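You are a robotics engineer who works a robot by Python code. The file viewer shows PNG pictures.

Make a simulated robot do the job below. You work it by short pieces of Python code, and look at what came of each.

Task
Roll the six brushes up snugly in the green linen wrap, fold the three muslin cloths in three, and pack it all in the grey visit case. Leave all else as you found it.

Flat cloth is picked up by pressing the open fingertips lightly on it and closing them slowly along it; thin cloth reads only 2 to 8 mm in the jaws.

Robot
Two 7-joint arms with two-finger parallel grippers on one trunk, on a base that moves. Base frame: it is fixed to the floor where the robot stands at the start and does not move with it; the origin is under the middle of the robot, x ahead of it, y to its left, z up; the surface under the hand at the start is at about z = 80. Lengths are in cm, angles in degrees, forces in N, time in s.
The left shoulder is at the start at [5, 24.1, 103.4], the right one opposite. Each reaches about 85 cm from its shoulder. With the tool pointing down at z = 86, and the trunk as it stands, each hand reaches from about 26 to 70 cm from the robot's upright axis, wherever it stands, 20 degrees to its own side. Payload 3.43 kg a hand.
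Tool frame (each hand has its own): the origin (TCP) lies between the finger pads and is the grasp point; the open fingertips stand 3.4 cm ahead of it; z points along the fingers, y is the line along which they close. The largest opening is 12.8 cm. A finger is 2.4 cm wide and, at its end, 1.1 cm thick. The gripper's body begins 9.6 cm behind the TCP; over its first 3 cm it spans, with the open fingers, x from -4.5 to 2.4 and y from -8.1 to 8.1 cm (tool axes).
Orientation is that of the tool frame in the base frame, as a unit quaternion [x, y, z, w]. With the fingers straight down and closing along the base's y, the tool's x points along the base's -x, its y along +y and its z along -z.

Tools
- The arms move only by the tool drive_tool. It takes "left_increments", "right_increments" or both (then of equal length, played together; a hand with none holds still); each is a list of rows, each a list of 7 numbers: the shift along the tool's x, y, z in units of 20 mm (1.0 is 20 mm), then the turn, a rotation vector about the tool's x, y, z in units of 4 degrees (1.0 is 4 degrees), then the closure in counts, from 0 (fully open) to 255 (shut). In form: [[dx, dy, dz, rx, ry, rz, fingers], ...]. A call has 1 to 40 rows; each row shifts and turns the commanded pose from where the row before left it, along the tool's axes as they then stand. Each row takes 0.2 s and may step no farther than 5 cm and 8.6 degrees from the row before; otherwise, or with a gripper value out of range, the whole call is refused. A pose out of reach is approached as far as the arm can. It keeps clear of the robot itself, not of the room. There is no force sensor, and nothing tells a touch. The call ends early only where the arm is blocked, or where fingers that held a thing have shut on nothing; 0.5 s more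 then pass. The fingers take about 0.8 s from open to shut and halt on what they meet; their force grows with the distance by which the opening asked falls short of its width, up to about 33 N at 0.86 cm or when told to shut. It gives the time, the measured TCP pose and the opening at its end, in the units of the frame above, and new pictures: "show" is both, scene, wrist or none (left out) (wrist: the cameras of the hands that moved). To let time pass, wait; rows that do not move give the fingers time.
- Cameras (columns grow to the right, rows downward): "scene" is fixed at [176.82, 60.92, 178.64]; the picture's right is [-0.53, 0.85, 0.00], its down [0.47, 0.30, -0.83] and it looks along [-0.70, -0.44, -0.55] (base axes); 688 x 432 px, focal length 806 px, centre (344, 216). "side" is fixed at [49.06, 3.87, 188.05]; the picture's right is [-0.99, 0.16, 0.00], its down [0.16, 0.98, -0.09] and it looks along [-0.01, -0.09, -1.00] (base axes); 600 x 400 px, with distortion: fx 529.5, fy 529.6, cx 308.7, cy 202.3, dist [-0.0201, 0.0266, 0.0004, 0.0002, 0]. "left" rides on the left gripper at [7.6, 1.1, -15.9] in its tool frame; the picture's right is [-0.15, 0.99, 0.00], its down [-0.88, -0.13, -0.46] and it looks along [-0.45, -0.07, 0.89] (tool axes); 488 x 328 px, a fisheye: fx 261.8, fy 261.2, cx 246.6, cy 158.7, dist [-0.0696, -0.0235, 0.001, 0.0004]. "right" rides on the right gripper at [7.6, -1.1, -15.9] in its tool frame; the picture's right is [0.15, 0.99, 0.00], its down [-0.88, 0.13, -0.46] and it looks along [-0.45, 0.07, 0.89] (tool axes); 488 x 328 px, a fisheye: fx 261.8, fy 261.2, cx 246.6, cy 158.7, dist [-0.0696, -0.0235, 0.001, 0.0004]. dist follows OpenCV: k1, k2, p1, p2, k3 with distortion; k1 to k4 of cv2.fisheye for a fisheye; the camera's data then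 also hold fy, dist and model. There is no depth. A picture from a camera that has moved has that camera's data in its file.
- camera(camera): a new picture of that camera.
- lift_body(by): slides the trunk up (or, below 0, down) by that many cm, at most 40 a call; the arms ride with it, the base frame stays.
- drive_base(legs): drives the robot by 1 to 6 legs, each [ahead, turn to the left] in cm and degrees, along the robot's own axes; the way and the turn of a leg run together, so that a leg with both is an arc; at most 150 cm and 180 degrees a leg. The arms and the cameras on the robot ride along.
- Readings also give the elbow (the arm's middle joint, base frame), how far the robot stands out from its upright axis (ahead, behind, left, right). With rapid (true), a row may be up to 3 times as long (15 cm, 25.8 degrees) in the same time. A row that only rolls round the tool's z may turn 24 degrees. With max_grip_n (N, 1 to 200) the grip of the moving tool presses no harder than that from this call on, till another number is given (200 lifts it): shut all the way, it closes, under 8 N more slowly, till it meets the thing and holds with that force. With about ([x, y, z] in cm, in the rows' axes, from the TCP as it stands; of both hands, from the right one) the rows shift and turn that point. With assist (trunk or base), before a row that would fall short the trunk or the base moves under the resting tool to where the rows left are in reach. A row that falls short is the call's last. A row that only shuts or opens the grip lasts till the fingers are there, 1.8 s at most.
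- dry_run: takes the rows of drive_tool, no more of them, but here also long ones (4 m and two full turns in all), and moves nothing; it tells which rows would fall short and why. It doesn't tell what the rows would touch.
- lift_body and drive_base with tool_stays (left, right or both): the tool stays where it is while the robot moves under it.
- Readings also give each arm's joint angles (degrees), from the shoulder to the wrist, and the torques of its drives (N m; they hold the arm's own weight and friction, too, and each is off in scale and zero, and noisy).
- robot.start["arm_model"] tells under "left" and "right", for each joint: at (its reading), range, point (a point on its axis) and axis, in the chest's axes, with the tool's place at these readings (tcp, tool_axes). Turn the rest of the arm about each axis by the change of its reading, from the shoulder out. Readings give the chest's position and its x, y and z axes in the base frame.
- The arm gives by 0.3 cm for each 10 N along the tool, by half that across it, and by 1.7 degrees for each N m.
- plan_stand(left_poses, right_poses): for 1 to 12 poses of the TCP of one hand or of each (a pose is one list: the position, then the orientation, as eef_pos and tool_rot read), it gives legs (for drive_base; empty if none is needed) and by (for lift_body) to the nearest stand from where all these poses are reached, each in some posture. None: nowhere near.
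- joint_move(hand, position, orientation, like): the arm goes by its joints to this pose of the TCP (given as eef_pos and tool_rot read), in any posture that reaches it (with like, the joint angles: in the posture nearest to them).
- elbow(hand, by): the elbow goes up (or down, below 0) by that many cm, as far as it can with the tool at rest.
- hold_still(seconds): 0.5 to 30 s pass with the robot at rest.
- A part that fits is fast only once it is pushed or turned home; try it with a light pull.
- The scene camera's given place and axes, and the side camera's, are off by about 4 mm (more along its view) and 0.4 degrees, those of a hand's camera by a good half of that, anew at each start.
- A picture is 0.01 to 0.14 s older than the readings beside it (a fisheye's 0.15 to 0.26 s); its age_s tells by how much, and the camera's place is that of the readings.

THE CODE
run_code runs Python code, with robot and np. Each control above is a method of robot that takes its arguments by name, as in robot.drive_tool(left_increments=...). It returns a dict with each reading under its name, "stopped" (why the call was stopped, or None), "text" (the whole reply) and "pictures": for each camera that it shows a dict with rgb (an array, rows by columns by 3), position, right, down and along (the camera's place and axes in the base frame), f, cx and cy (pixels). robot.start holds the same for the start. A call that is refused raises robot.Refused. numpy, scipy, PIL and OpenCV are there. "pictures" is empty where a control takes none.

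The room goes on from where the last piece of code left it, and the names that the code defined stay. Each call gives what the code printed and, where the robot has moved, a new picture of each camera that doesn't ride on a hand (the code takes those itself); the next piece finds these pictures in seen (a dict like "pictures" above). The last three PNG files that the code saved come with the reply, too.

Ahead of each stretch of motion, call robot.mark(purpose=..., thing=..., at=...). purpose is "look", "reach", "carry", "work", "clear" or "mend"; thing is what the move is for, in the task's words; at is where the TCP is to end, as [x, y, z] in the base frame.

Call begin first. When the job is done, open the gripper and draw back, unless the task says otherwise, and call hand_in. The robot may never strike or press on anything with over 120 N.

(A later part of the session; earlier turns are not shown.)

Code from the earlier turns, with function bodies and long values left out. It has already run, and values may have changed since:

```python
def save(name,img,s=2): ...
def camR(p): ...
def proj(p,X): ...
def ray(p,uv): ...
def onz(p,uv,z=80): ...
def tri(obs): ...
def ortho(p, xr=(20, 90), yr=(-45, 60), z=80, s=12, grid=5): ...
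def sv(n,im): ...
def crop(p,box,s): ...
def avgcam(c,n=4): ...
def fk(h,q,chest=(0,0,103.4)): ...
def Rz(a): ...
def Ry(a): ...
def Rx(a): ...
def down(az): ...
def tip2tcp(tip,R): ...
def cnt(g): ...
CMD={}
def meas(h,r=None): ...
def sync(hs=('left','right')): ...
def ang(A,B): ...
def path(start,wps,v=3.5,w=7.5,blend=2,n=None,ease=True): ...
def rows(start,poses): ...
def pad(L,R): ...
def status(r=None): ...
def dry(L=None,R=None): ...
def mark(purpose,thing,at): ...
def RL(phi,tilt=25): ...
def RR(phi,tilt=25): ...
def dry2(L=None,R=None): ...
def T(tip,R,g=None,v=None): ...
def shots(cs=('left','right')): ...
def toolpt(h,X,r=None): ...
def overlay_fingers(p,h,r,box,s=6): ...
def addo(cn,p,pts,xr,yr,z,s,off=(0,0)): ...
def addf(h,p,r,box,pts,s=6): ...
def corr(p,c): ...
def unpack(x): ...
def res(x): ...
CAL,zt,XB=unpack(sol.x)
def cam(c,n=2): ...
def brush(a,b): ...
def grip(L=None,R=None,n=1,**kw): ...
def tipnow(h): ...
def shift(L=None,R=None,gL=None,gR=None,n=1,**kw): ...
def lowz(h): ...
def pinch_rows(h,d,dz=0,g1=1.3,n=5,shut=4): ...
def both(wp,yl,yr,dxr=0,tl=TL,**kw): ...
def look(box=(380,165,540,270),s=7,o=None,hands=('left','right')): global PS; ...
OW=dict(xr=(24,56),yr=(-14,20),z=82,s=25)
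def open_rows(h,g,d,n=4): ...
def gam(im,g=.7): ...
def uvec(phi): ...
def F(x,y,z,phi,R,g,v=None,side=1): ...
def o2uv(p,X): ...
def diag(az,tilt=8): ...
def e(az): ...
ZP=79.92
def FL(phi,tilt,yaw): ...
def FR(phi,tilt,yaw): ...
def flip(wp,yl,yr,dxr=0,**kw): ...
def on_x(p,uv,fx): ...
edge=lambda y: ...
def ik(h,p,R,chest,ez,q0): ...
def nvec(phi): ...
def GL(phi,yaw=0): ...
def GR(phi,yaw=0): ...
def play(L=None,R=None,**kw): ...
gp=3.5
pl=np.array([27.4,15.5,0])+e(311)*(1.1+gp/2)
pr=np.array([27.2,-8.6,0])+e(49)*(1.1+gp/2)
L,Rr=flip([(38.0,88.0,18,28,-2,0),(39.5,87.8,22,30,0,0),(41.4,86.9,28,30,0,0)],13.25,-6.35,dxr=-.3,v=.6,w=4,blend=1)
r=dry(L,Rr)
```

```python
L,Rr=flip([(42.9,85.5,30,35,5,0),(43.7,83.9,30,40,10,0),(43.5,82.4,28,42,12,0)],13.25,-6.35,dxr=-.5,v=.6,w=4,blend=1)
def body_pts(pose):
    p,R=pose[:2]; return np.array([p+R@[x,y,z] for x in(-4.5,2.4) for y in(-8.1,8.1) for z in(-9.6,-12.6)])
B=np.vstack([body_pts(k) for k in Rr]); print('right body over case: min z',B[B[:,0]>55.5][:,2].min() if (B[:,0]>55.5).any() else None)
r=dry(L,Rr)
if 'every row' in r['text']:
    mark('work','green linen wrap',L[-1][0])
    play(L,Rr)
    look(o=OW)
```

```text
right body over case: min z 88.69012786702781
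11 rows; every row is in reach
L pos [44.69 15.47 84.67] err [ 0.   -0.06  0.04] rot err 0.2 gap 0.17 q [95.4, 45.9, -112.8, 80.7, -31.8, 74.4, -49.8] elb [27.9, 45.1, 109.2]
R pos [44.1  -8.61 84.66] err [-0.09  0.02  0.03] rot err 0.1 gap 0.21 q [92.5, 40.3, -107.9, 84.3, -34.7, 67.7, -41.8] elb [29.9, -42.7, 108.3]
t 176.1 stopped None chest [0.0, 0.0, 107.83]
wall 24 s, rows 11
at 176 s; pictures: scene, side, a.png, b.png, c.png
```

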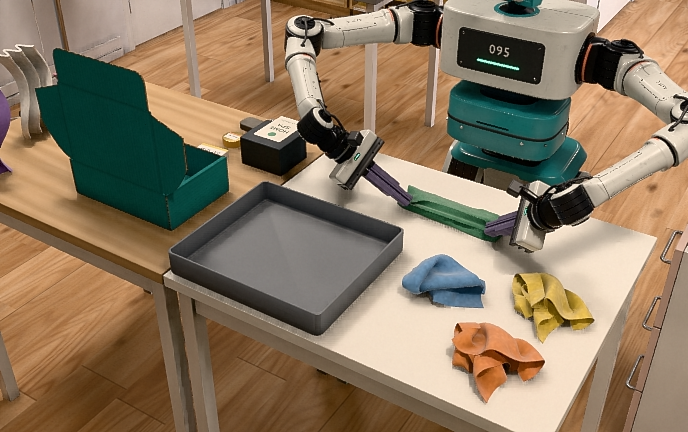

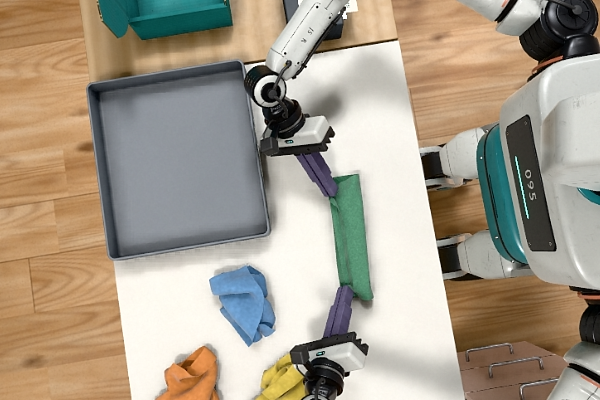

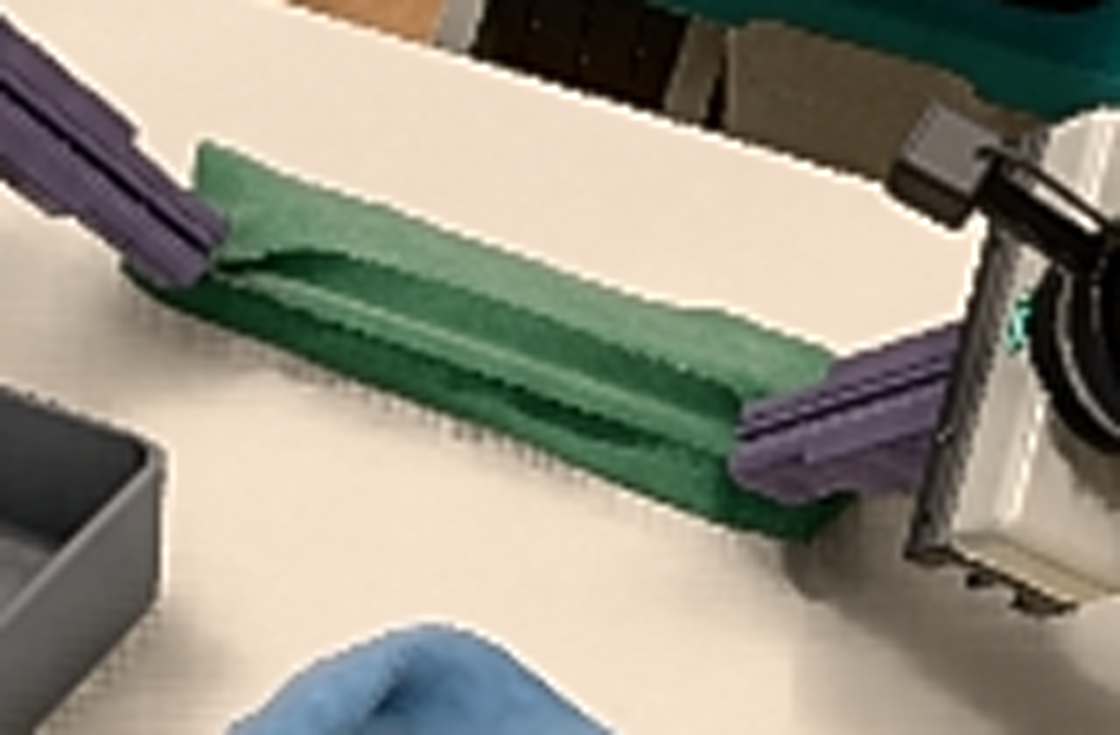

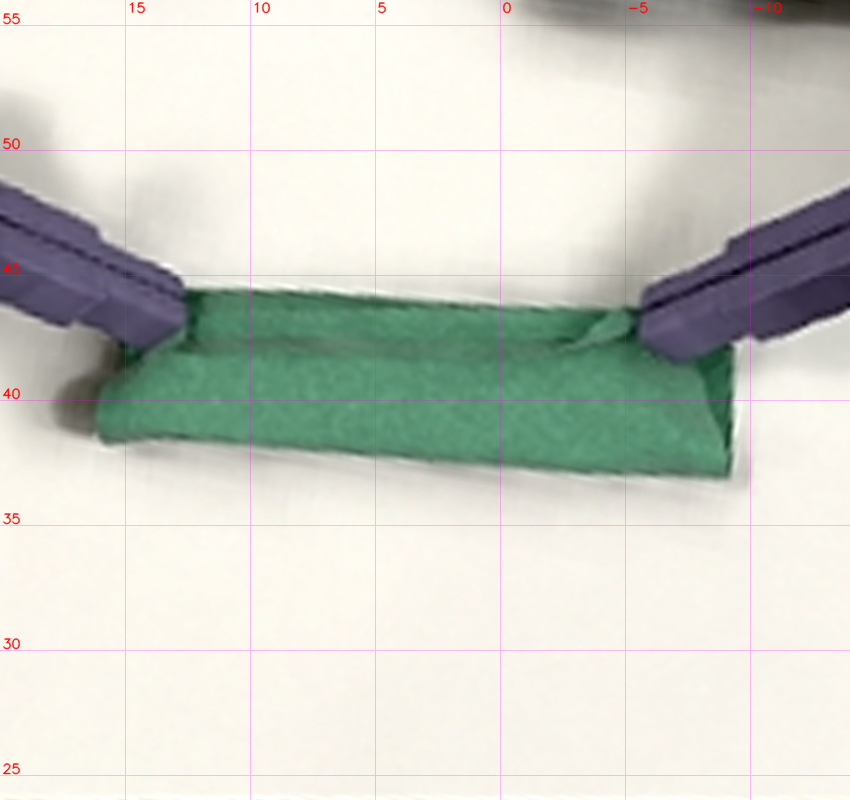

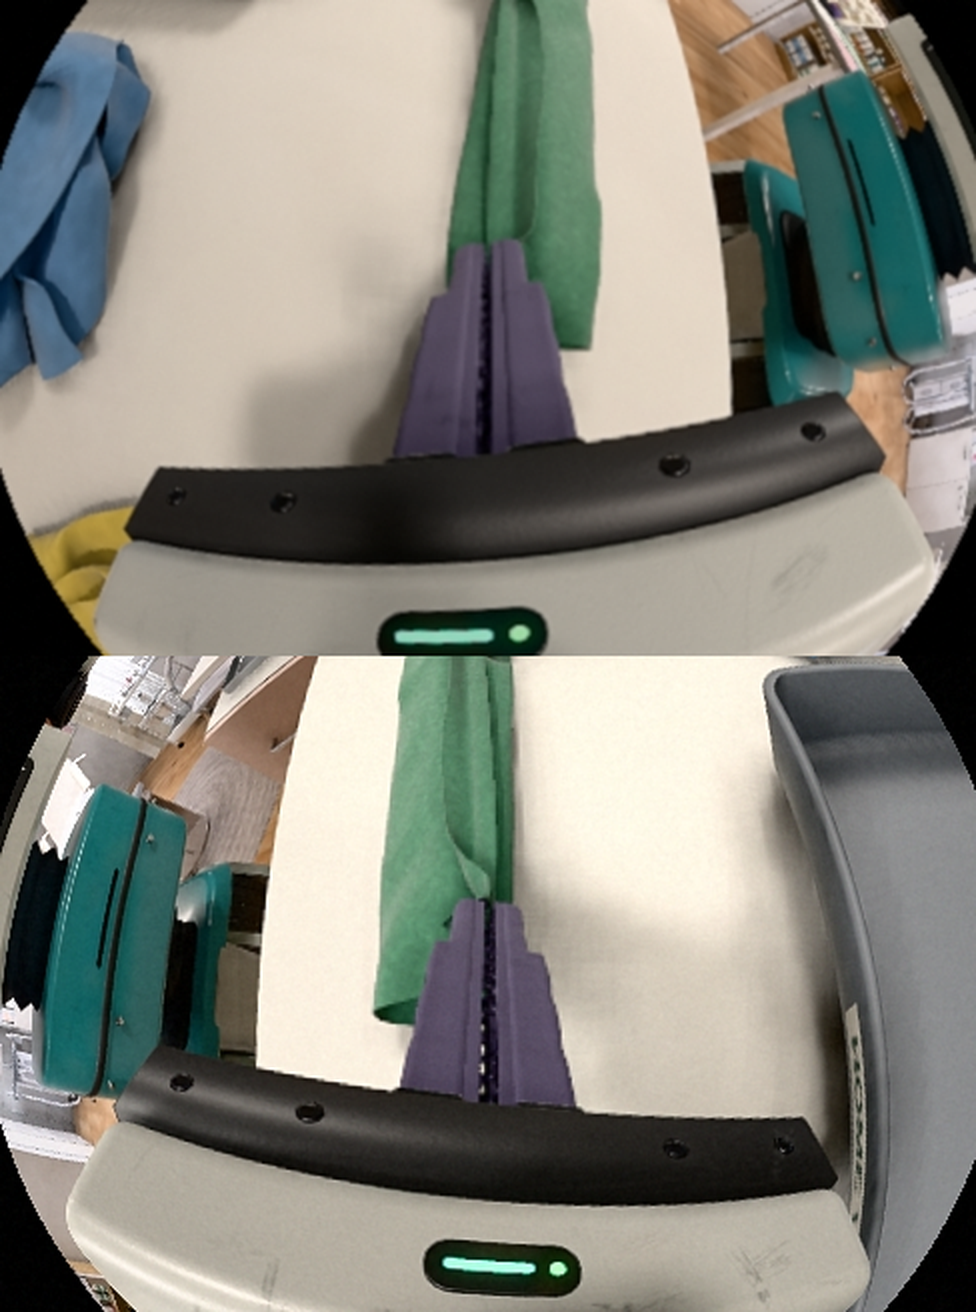

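```python
def rel(h,d1,d2,R2,g2,g1=2.4,up=None):
    p,Rm,g0=CMD[h]; t=tipnow(h)
    a=[(p+np.asarray(d1)*.15,Rm,g1),(p+np.asarray(d1)*.3,Rm,g1)]
    return a+path(a[-1],[T(t+d1,Rm,g1,1.0),T(t+d2,R2,g2)],blend=1.5,w=5)
L=rel('left',np.array([1.0,3.2,2.2]),np.array([-1.5,7,4]),FL(0,52,0),7.5)
Rr=rel('right',np.array([.8,-3.2,2.4]),np.array([-1.5,-7,4]),FR(0,52,0),7.5)
B=np.vstack([body_pts(k) for k in Rr]); print('right body over case: min z',B[B[:,0]>55.5][:,2].min() if (B[:,0]>55.5).any() else None, B[:,1].min(),B[:,2].min())
r=dry(L,Rr)
if 'every row' in r['text']:
    mark('clear','green linen wrap',L[-1][0])
    play(L,Rr)
    look(o=OW)
```

```text
right body over case: min z 88.75683455372452 -28.72864869667301 84.41416623994077
15 rows; every row is in reach
L pos [42.01 22.96 88.59] err [0.01 0.03 0.1 ] rot err 0.2 gap 7.56 q [95.5, 74.6, -106.0, 102.5, -38.5, 61.8, -81.1] elb [15.1, 53.5, 108.8]
R pos [ 41.45 -16.06  88.47] err [-0.05 -0.03 -0.02] rot err 0.1 gap 7.31 q [90.3, 69.4, -100.4, 109.9, -44.4, 52.5, -70.7] elb [17.7, -52.5, 108.0]
t 179.8 stopped None chest [-0.0, -0.0, 108.34]
wall 14 s, rows 15
at 180 s; pictures: scene, side, a.png, b.png, c.png
```

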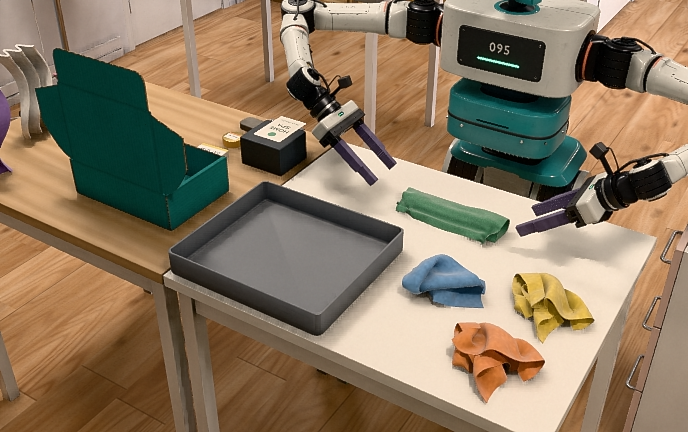

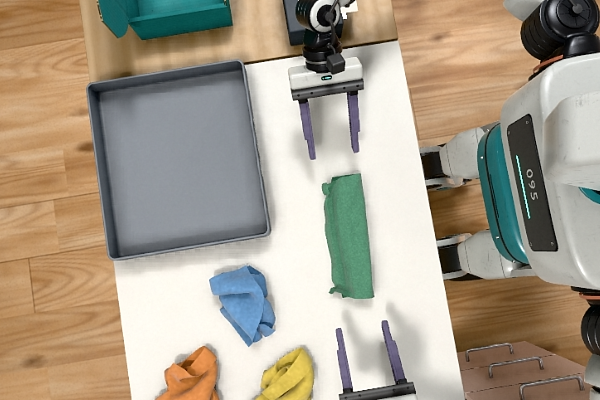

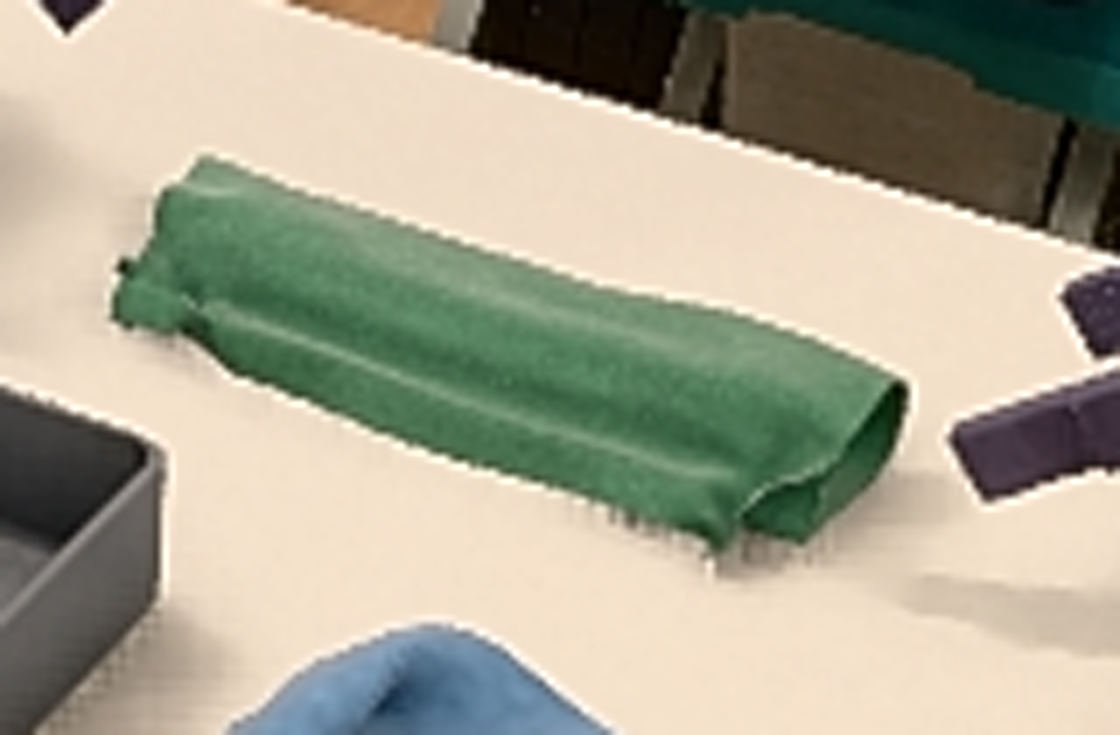

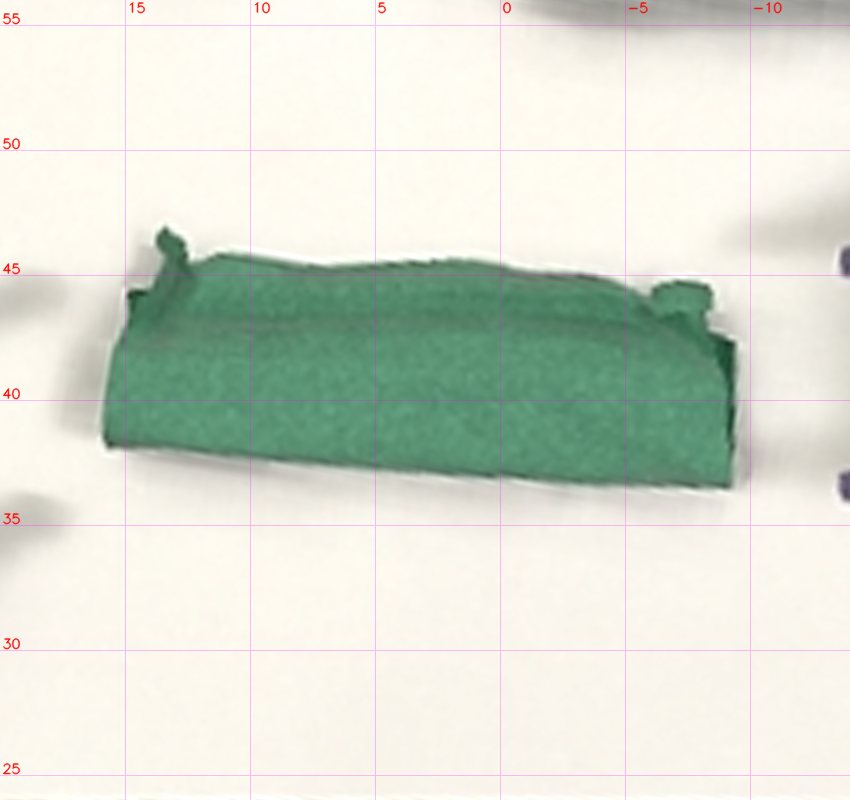

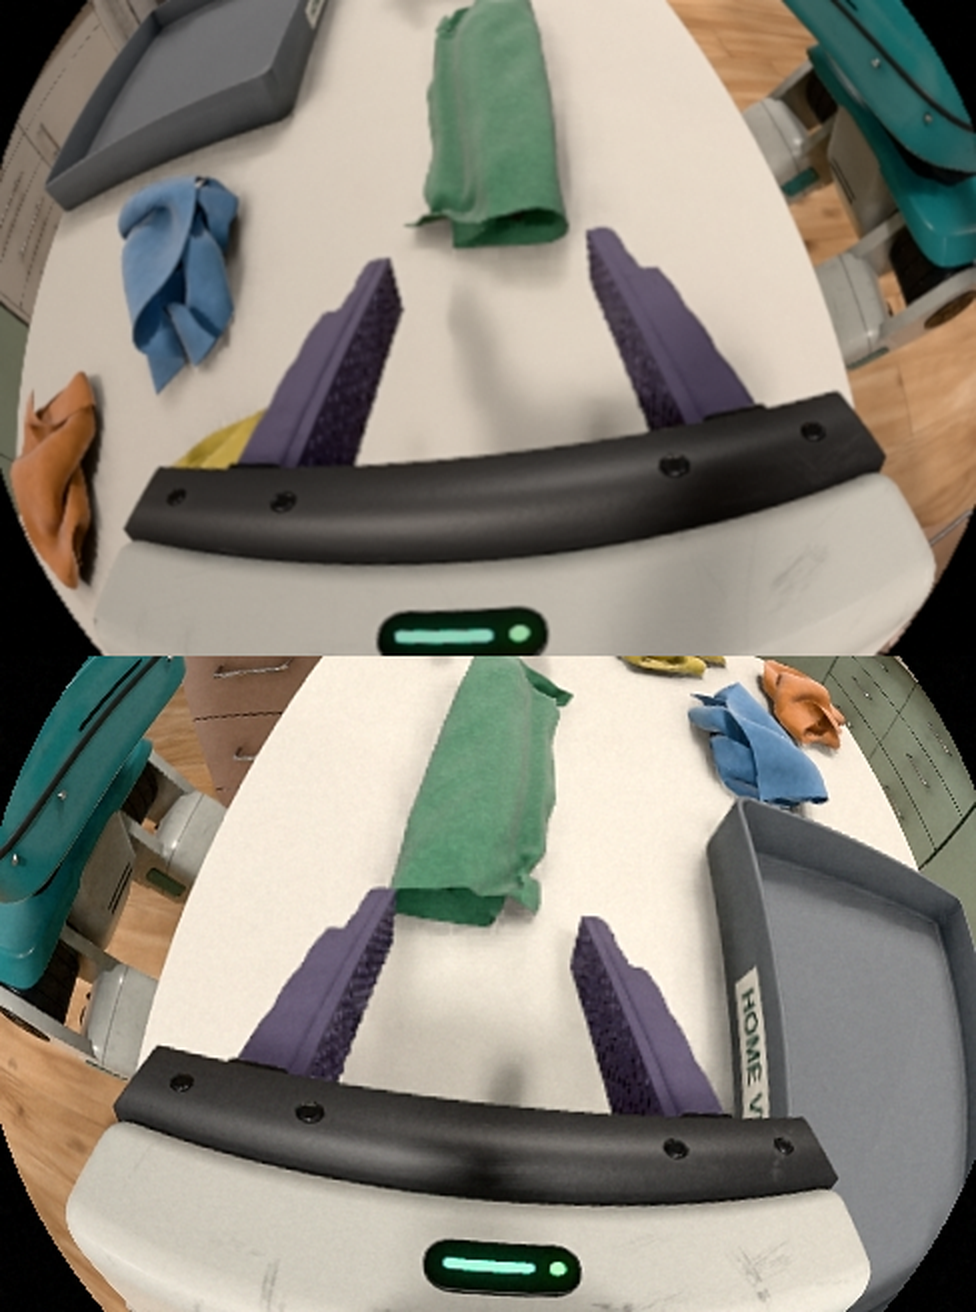

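```python
PS={c:cam(c,4) for c in ('scene','side','left','right')}
sv('a.png',np.hstack([gam(crop(PS['left'],(195,60,295,135),7)),gam(crop(PS['right'],(185,70,285,145),7))]))
sv('b.png',np.hstack([gam(crop(PS['scene'],(390,180,440,225),14)),gam(crop(PS['scene'],(465,205,515,250),14))]))
sv('c.png',gam(ortho(PS['side'],xr=(34,50),yr=(-13,19),z=81.5,s=45,grid=1),.8))
```

```text
at 180 s; pictures: a.png, b.png, c.png
```

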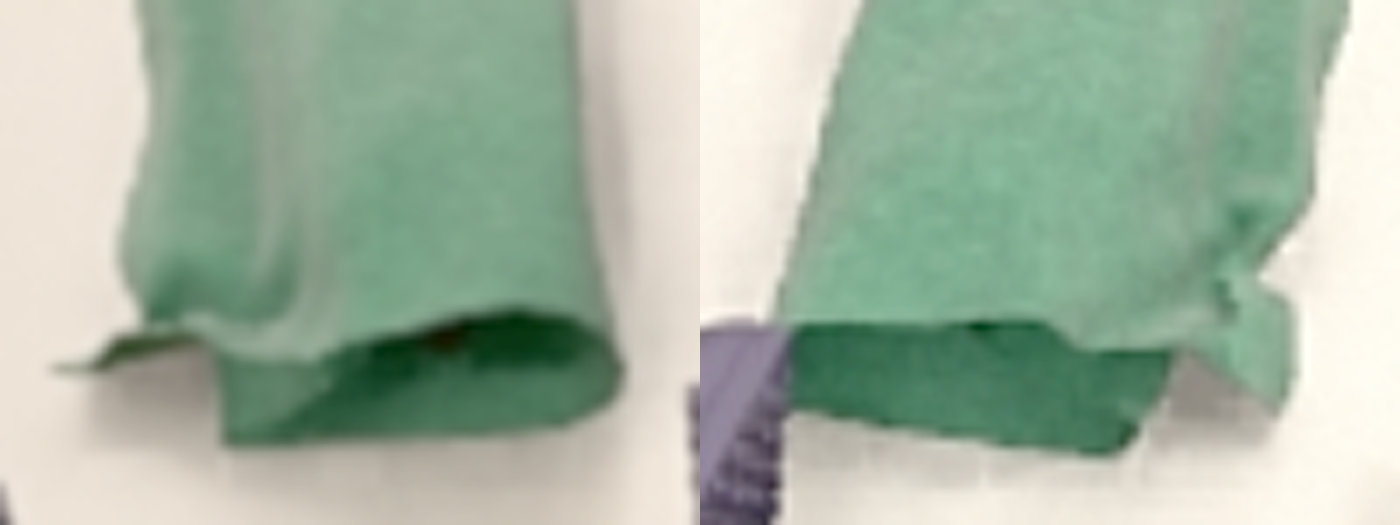

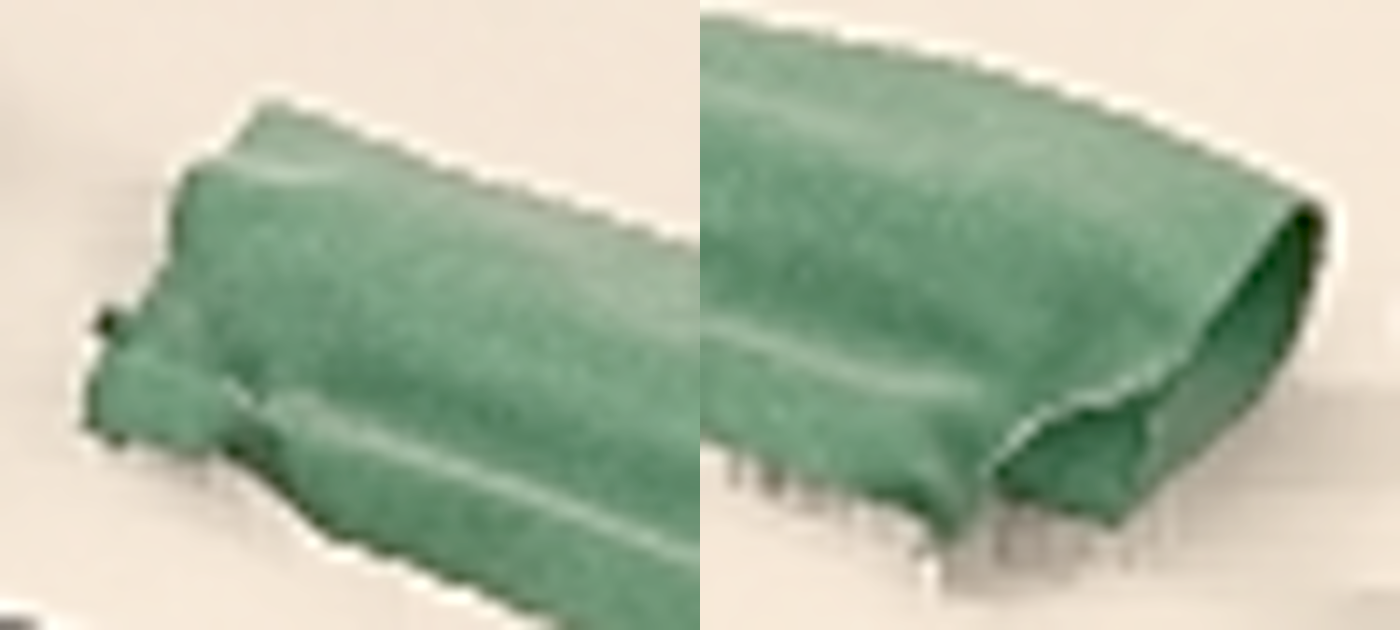

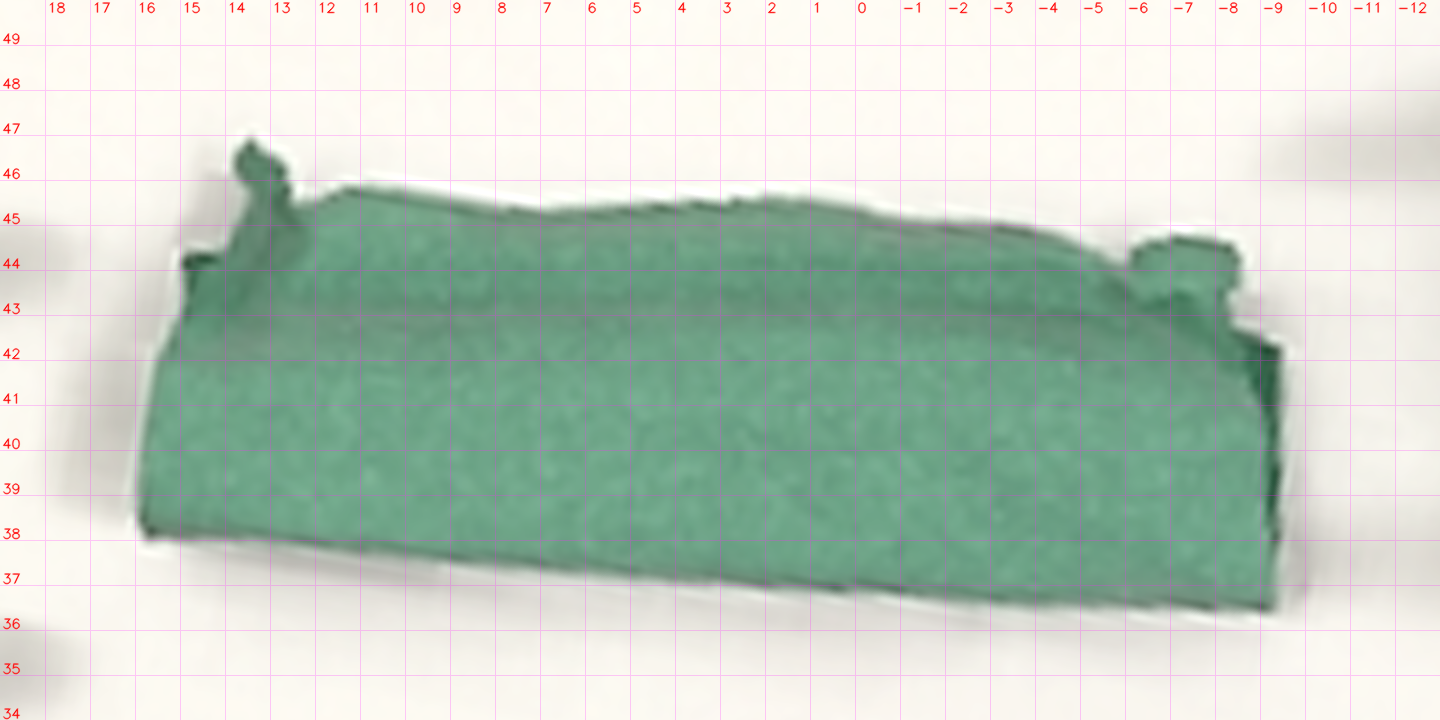

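```python
import inspect
status()
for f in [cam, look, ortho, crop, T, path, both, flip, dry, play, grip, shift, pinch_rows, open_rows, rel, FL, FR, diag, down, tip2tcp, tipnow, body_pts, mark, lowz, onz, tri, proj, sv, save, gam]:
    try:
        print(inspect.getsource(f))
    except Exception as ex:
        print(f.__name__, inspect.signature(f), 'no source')
```

```text
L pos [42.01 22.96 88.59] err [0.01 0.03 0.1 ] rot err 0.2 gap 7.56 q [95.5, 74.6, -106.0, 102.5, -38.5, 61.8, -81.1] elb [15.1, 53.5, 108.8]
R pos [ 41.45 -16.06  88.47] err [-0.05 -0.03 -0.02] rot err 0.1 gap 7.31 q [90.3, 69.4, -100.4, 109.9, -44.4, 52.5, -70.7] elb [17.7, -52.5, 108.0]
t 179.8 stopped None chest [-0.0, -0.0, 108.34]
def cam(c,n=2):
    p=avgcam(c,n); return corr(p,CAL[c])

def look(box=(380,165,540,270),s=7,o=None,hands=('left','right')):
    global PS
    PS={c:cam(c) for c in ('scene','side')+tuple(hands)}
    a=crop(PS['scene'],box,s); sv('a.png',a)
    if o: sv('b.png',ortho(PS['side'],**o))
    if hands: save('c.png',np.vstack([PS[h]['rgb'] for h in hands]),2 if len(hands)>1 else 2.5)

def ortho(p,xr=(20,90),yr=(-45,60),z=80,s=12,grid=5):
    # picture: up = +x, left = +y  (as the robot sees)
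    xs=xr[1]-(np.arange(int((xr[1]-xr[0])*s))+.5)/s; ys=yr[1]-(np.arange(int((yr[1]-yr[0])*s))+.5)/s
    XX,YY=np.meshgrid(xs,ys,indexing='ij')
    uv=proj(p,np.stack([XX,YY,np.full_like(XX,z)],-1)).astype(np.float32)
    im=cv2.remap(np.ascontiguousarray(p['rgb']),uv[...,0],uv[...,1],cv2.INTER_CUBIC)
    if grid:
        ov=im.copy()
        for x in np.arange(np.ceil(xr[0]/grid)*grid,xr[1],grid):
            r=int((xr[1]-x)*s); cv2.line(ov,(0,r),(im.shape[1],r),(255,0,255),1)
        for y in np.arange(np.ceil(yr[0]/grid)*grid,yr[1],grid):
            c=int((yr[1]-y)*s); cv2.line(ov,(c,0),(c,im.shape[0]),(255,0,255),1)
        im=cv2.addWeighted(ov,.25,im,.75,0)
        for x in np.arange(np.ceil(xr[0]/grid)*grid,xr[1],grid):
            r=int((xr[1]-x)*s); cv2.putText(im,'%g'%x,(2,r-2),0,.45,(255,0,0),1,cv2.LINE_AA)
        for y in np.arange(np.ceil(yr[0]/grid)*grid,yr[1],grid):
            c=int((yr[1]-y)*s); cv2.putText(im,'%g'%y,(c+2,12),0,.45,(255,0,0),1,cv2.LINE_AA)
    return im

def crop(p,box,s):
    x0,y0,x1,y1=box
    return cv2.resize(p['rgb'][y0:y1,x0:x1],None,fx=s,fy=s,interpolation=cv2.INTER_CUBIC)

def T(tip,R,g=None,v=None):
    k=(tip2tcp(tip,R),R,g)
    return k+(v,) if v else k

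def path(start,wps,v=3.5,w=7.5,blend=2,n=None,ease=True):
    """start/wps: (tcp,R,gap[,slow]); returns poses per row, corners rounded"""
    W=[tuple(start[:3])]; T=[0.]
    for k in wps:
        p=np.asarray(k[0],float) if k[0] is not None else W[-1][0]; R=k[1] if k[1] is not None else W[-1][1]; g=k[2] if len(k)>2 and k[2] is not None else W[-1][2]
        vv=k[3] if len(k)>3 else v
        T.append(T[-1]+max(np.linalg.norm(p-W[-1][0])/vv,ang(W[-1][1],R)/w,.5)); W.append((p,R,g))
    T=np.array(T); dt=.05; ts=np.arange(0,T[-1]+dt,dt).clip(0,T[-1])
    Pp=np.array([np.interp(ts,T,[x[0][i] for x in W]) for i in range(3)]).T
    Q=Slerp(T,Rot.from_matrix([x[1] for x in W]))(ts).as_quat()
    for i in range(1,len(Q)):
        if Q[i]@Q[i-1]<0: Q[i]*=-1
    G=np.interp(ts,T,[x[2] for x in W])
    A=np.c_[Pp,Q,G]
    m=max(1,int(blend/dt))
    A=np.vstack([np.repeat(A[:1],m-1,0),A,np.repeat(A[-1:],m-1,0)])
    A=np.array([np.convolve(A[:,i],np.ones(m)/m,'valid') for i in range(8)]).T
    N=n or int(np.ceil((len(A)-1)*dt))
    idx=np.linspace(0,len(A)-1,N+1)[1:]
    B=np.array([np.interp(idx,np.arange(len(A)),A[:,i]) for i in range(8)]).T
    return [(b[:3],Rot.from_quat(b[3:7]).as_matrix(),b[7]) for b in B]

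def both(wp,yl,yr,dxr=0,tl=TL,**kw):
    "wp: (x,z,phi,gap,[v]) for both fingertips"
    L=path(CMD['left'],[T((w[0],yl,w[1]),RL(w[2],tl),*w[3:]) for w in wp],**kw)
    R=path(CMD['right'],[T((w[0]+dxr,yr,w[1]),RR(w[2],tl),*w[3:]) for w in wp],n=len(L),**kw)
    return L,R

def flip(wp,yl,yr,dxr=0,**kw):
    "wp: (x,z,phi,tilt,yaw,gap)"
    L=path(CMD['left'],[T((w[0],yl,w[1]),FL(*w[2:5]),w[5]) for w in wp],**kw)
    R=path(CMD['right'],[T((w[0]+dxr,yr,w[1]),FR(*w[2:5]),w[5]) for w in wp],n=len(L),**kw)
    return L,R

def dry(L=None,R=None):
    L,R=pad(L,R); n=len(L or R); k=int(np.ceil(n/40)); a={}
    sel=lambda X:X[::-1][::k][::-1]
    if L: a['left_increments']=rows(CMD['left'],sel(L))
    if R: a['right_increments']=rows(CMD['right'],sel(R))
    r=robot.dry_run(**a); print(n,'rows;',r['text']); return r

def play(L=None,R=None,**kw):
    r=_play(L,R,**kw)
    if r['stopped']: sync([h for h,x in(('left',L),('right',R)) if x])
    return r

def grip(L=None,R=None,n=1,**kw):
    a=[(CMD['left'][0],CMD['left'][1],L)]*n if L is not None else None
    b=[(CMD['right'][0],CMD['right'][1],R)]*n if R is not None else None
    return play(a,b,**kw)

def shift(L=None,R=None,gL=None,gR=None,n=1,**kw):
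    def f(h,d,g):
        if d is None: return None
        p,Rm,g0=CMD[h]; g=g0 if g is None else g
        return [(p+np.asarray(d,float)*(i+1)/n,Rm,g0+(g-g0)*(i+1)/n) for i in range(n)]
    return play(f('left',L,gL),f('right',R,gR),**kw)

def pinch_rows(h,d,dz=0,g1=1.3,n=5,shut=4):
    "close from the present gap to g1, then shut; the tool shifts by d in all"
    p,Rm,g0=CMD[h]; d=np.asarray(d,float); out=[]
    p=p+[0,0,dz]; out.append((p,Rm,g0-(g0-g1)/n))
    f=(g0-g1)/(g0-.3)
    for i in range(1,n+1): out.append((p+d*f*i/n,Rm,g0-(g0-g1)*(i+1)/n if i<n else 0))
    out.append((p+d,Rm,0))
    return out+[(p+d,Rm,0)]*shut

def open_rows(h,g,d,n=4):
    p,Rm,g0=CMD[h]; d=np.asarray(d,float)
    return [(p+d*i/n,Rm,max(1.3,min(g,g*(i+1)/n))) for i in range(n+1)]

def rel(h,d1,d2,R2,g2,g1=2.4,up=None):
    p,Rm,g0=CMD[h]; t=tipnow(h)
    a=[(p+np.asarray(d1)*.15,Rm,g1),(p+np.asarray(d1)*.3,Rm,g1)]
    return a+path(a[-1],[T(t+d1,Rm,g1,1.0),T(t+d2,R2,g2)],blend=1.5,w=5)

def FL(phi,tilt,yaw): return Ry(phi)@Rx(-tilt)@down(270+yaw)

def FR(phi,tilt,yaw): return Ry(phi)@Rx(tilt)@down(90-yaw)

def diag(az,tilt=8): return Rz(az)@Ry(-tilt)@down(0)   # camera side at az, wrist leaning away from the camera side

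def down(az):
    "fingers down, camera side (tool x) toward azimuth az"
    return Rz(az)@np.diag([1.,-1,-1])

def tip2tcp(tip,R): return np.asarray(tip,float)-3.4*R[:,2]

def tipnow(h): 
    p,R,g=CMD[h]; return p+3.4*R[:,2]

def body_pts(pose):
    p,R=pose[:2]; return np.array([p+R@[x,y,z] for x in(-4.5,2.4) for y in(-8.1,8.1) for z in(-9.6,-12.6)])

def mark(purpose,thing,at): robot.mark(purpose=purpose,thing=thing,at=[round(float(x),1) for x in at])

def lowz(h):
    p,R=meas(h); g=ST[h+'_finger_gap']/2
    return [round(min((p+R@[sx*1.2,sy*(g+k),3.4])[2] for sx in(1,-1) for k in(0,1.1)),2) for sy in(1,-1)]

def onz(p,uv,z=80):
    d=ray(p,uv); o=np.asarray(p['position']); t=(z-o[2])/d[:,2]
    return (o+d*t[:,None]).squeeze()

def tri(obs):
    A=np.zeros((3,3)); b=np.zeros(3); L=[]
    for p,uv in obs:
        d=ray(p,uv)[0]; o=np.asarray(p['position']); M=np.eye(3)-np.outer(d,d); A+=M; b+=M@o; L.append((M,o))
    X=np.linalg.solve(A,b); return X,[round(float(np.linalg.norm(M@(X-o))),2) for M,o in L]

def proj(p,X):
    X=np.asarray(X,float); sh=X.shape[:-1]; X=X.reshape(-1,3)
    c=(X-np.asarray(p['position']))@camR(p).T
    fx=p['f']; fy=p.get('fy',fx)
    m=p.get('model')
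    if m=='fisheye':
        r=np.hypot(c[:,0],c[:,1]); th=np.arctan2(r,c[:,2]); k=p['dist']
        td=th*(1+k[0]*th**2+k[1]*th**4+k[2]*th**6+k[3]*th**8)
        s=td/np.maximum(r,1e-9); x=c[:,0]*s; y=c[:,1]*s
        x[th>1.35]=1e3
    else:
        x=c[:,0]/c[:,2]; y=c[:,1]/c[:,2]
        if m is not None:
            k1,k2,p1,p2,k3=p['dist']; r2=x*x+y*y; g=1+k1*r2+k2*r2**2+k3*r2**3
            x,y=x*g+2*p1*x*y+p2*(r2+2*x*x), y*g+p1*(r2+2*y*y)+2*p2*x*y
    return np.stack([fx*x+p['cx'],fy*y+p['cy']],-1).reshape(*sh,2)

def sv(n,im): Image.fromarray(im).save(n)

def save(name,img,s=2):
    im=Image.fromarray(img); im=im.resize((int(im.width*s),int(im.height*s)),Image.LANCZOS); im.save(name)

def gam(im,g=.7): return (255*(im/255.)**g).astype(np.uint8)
at 180 s; pictures: none, as the robot has not moved
```

```python
print(OW)
look(o=OW)
PS0=PS
```

```text
{'xr': (24, 56), 'yr': (-14, 20), 'z': 82, 's': 25}
at 180 s; pictures: a.png, b.png, c.png
```

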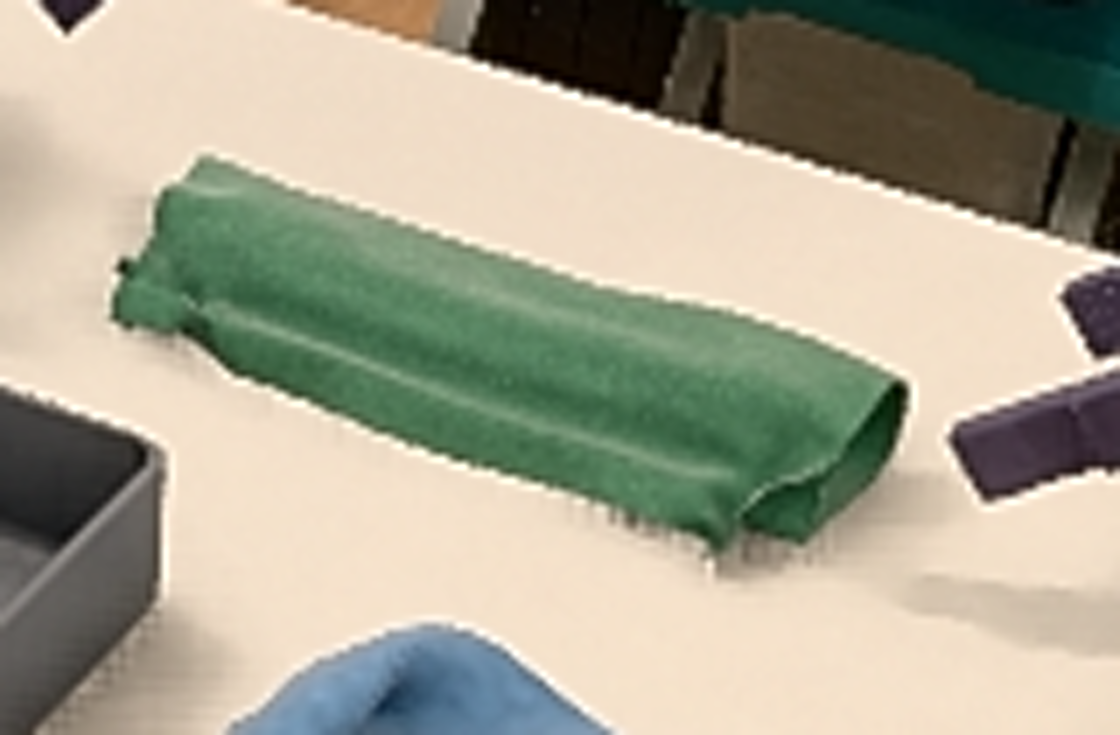

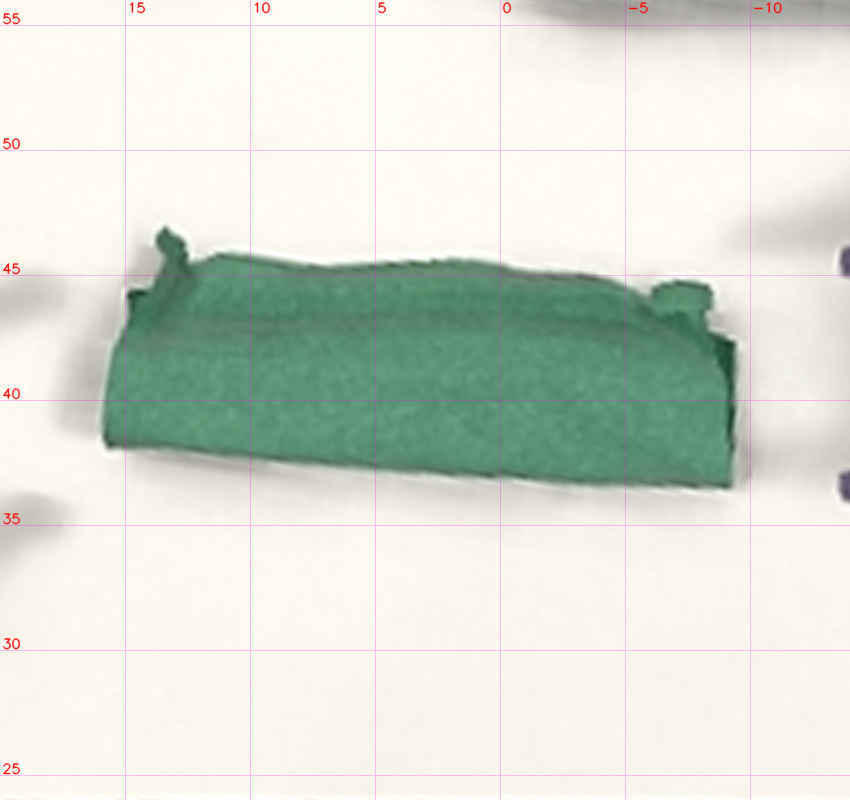

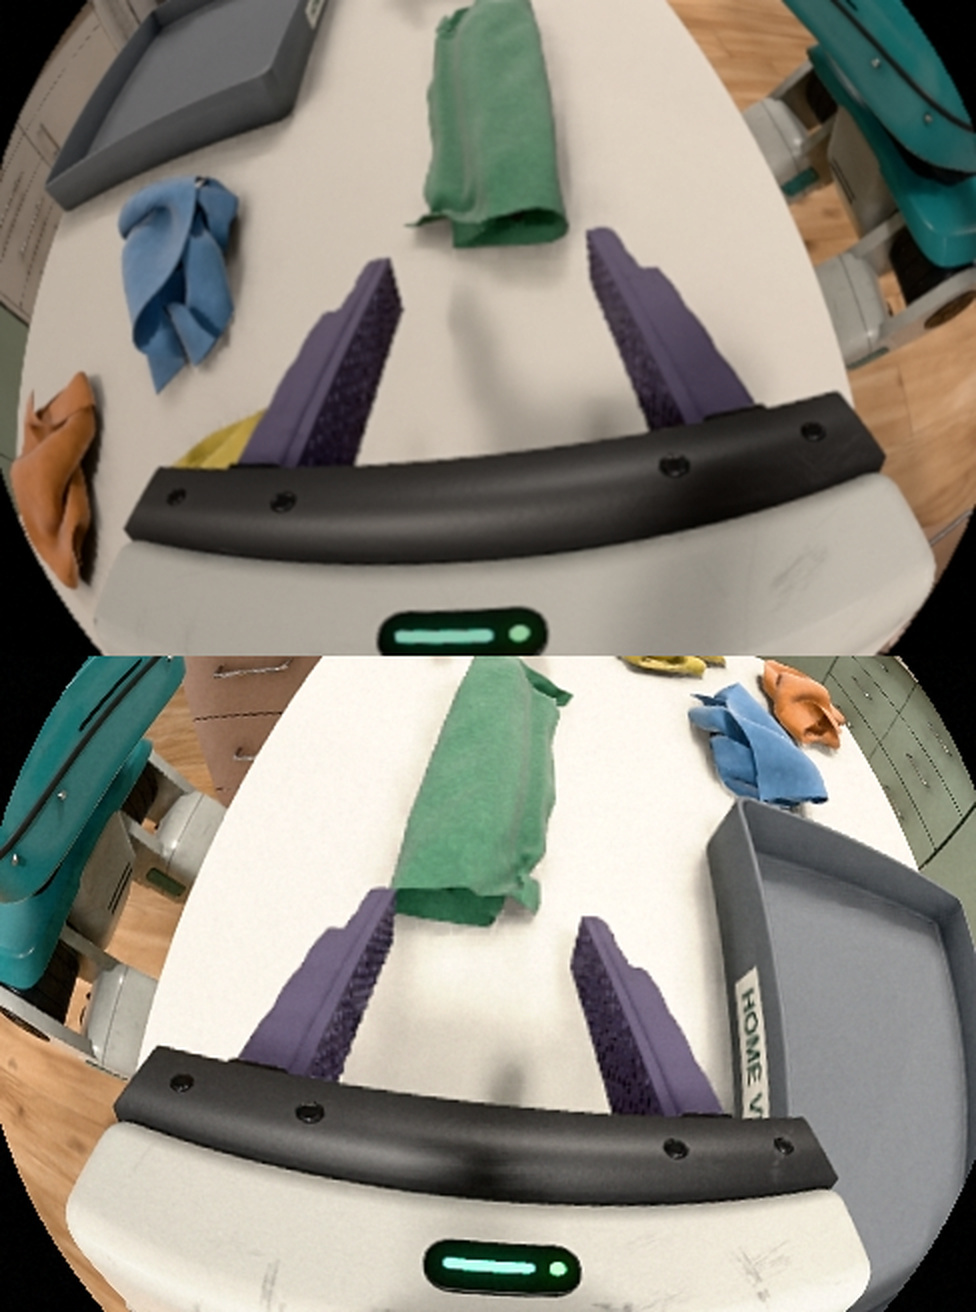

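```python
sv('a.png',ortho(PS['side'],xr=(20,92),yr=(-45,50),z=80.5,s=12))
save('b.png',PS['scene']['rgb'],2)
```

```text
at 180 s; pictures: a.png, b.png
```

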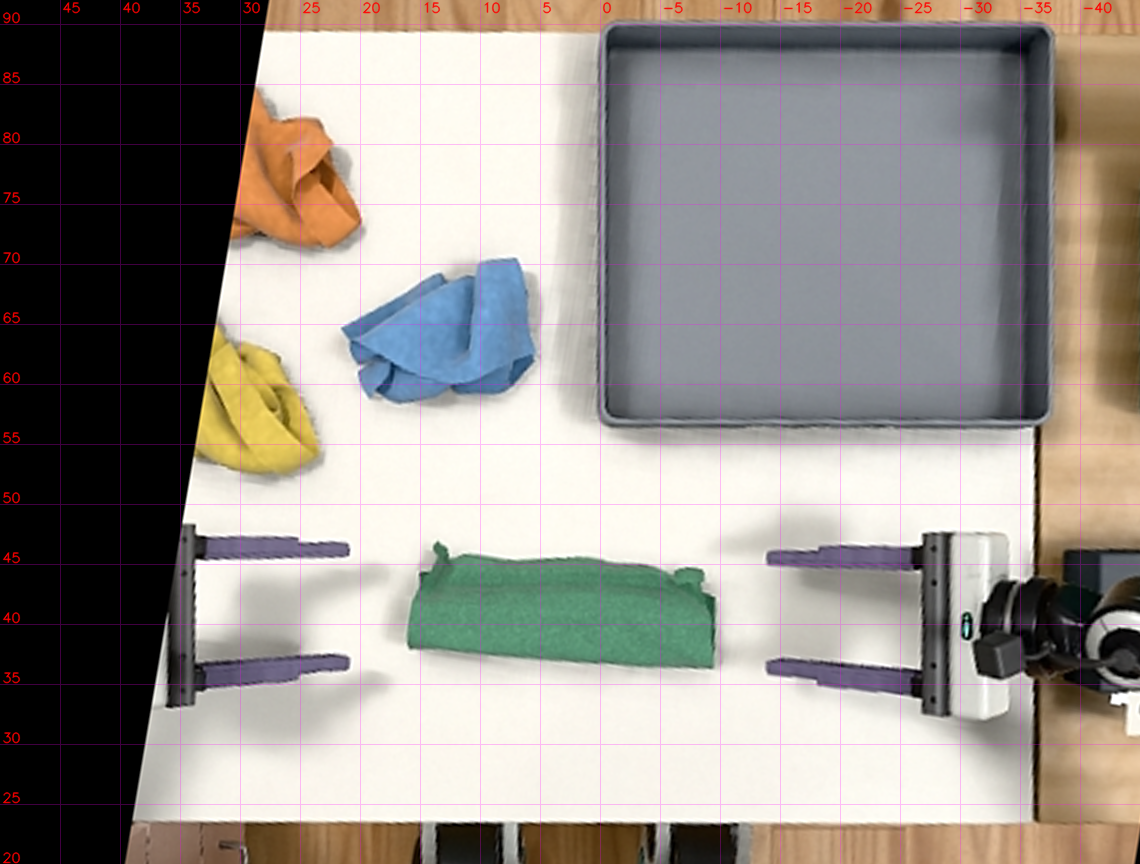

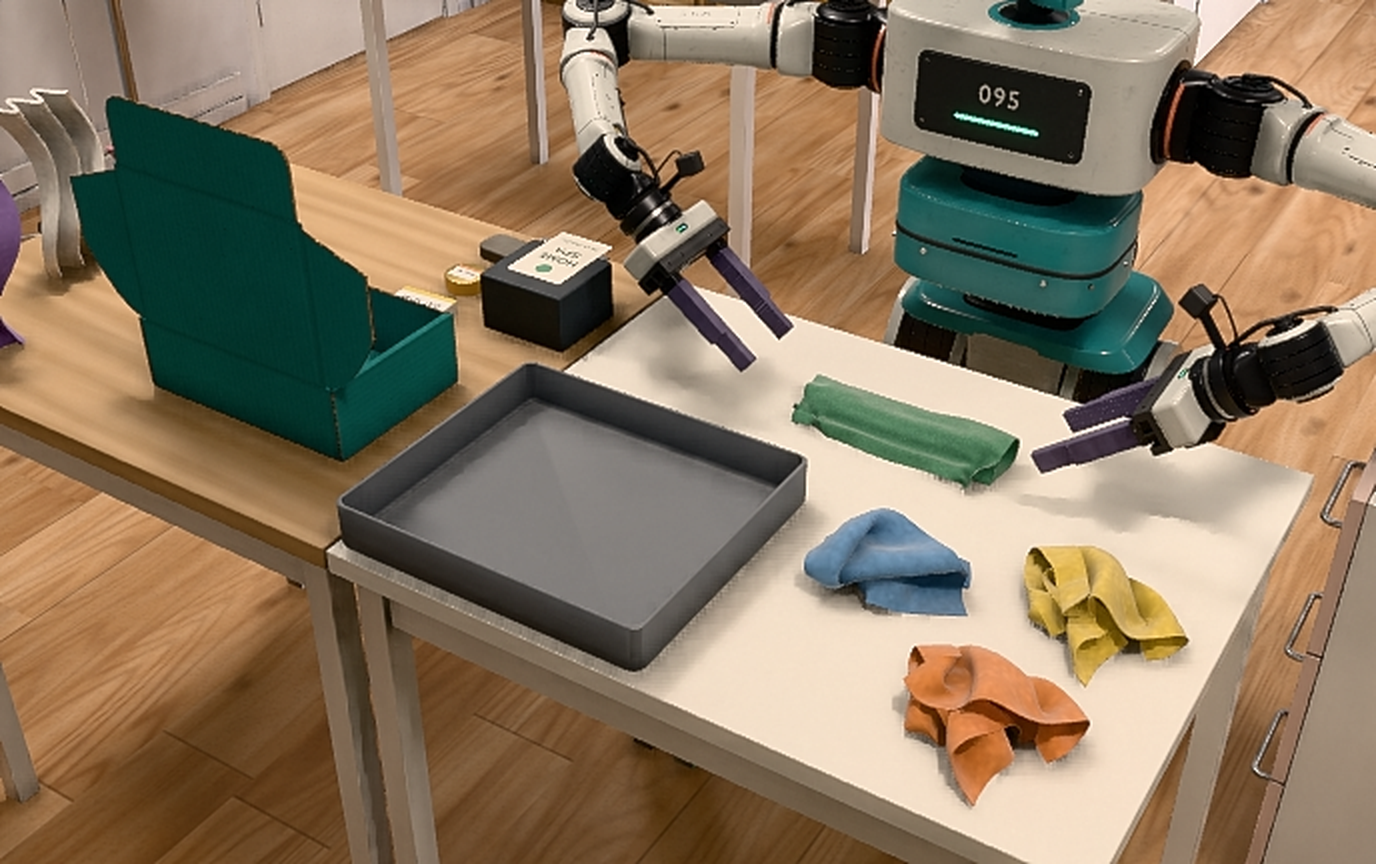

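```python
p0=corr(robot.start['pictures']['side'],CAL['side'])
sv('a.png',ortho(p0,xr=(22,58),yr=(-36,30),z=80.6,s=18))
sv('b.png',np.hstack([crop(PS['left'],(190,60,310,140),6),crop(PS['right'],(180,70,300,150),6)]))
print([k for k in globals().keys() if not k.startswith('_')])
```

```text
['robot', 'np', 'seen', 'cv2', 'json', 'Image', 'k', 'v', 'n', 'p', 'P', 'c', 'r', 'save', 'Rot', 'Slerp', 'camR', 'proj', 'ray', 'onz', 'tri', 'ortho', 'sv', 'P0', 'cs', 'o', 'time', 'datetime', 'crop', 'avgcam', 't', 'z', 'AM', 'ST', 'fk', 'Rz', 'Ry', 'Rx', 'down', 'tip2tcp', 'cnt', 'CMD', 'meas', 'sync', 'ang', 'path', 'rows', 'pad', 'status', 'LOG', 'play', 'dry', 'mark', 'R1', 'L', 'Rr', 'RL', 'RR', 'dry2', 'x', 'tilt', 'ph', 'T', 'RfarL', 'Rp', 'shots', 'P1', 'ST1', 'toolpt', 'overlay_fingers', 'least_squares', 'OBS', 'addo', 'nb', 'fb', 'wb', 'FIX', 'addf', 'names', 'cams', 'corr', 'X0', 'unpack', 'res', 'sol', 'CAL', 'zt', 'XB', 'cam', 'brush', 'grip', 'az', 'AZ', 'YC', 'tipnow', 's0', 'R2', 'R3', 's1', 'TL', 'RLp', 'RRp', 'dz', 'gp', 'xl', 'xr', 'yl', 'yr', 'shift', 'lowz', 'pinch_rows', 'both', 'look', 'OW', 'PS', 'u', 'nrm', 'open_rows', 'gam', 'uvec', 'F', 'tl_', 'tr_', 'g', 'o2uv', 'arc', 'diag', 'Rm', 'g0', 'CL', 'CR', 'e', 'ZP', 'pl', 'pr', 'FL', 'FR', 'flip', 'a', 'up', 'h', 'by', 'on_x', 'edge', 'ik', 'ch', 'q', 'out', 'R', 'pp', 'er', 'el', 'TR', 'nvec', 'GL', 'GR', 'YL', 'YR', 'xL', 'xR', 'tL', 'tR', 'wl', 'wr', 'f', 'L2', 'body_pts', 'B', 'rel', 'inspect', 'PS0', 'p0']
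at 180 s; pictures: a.png, b.png
```

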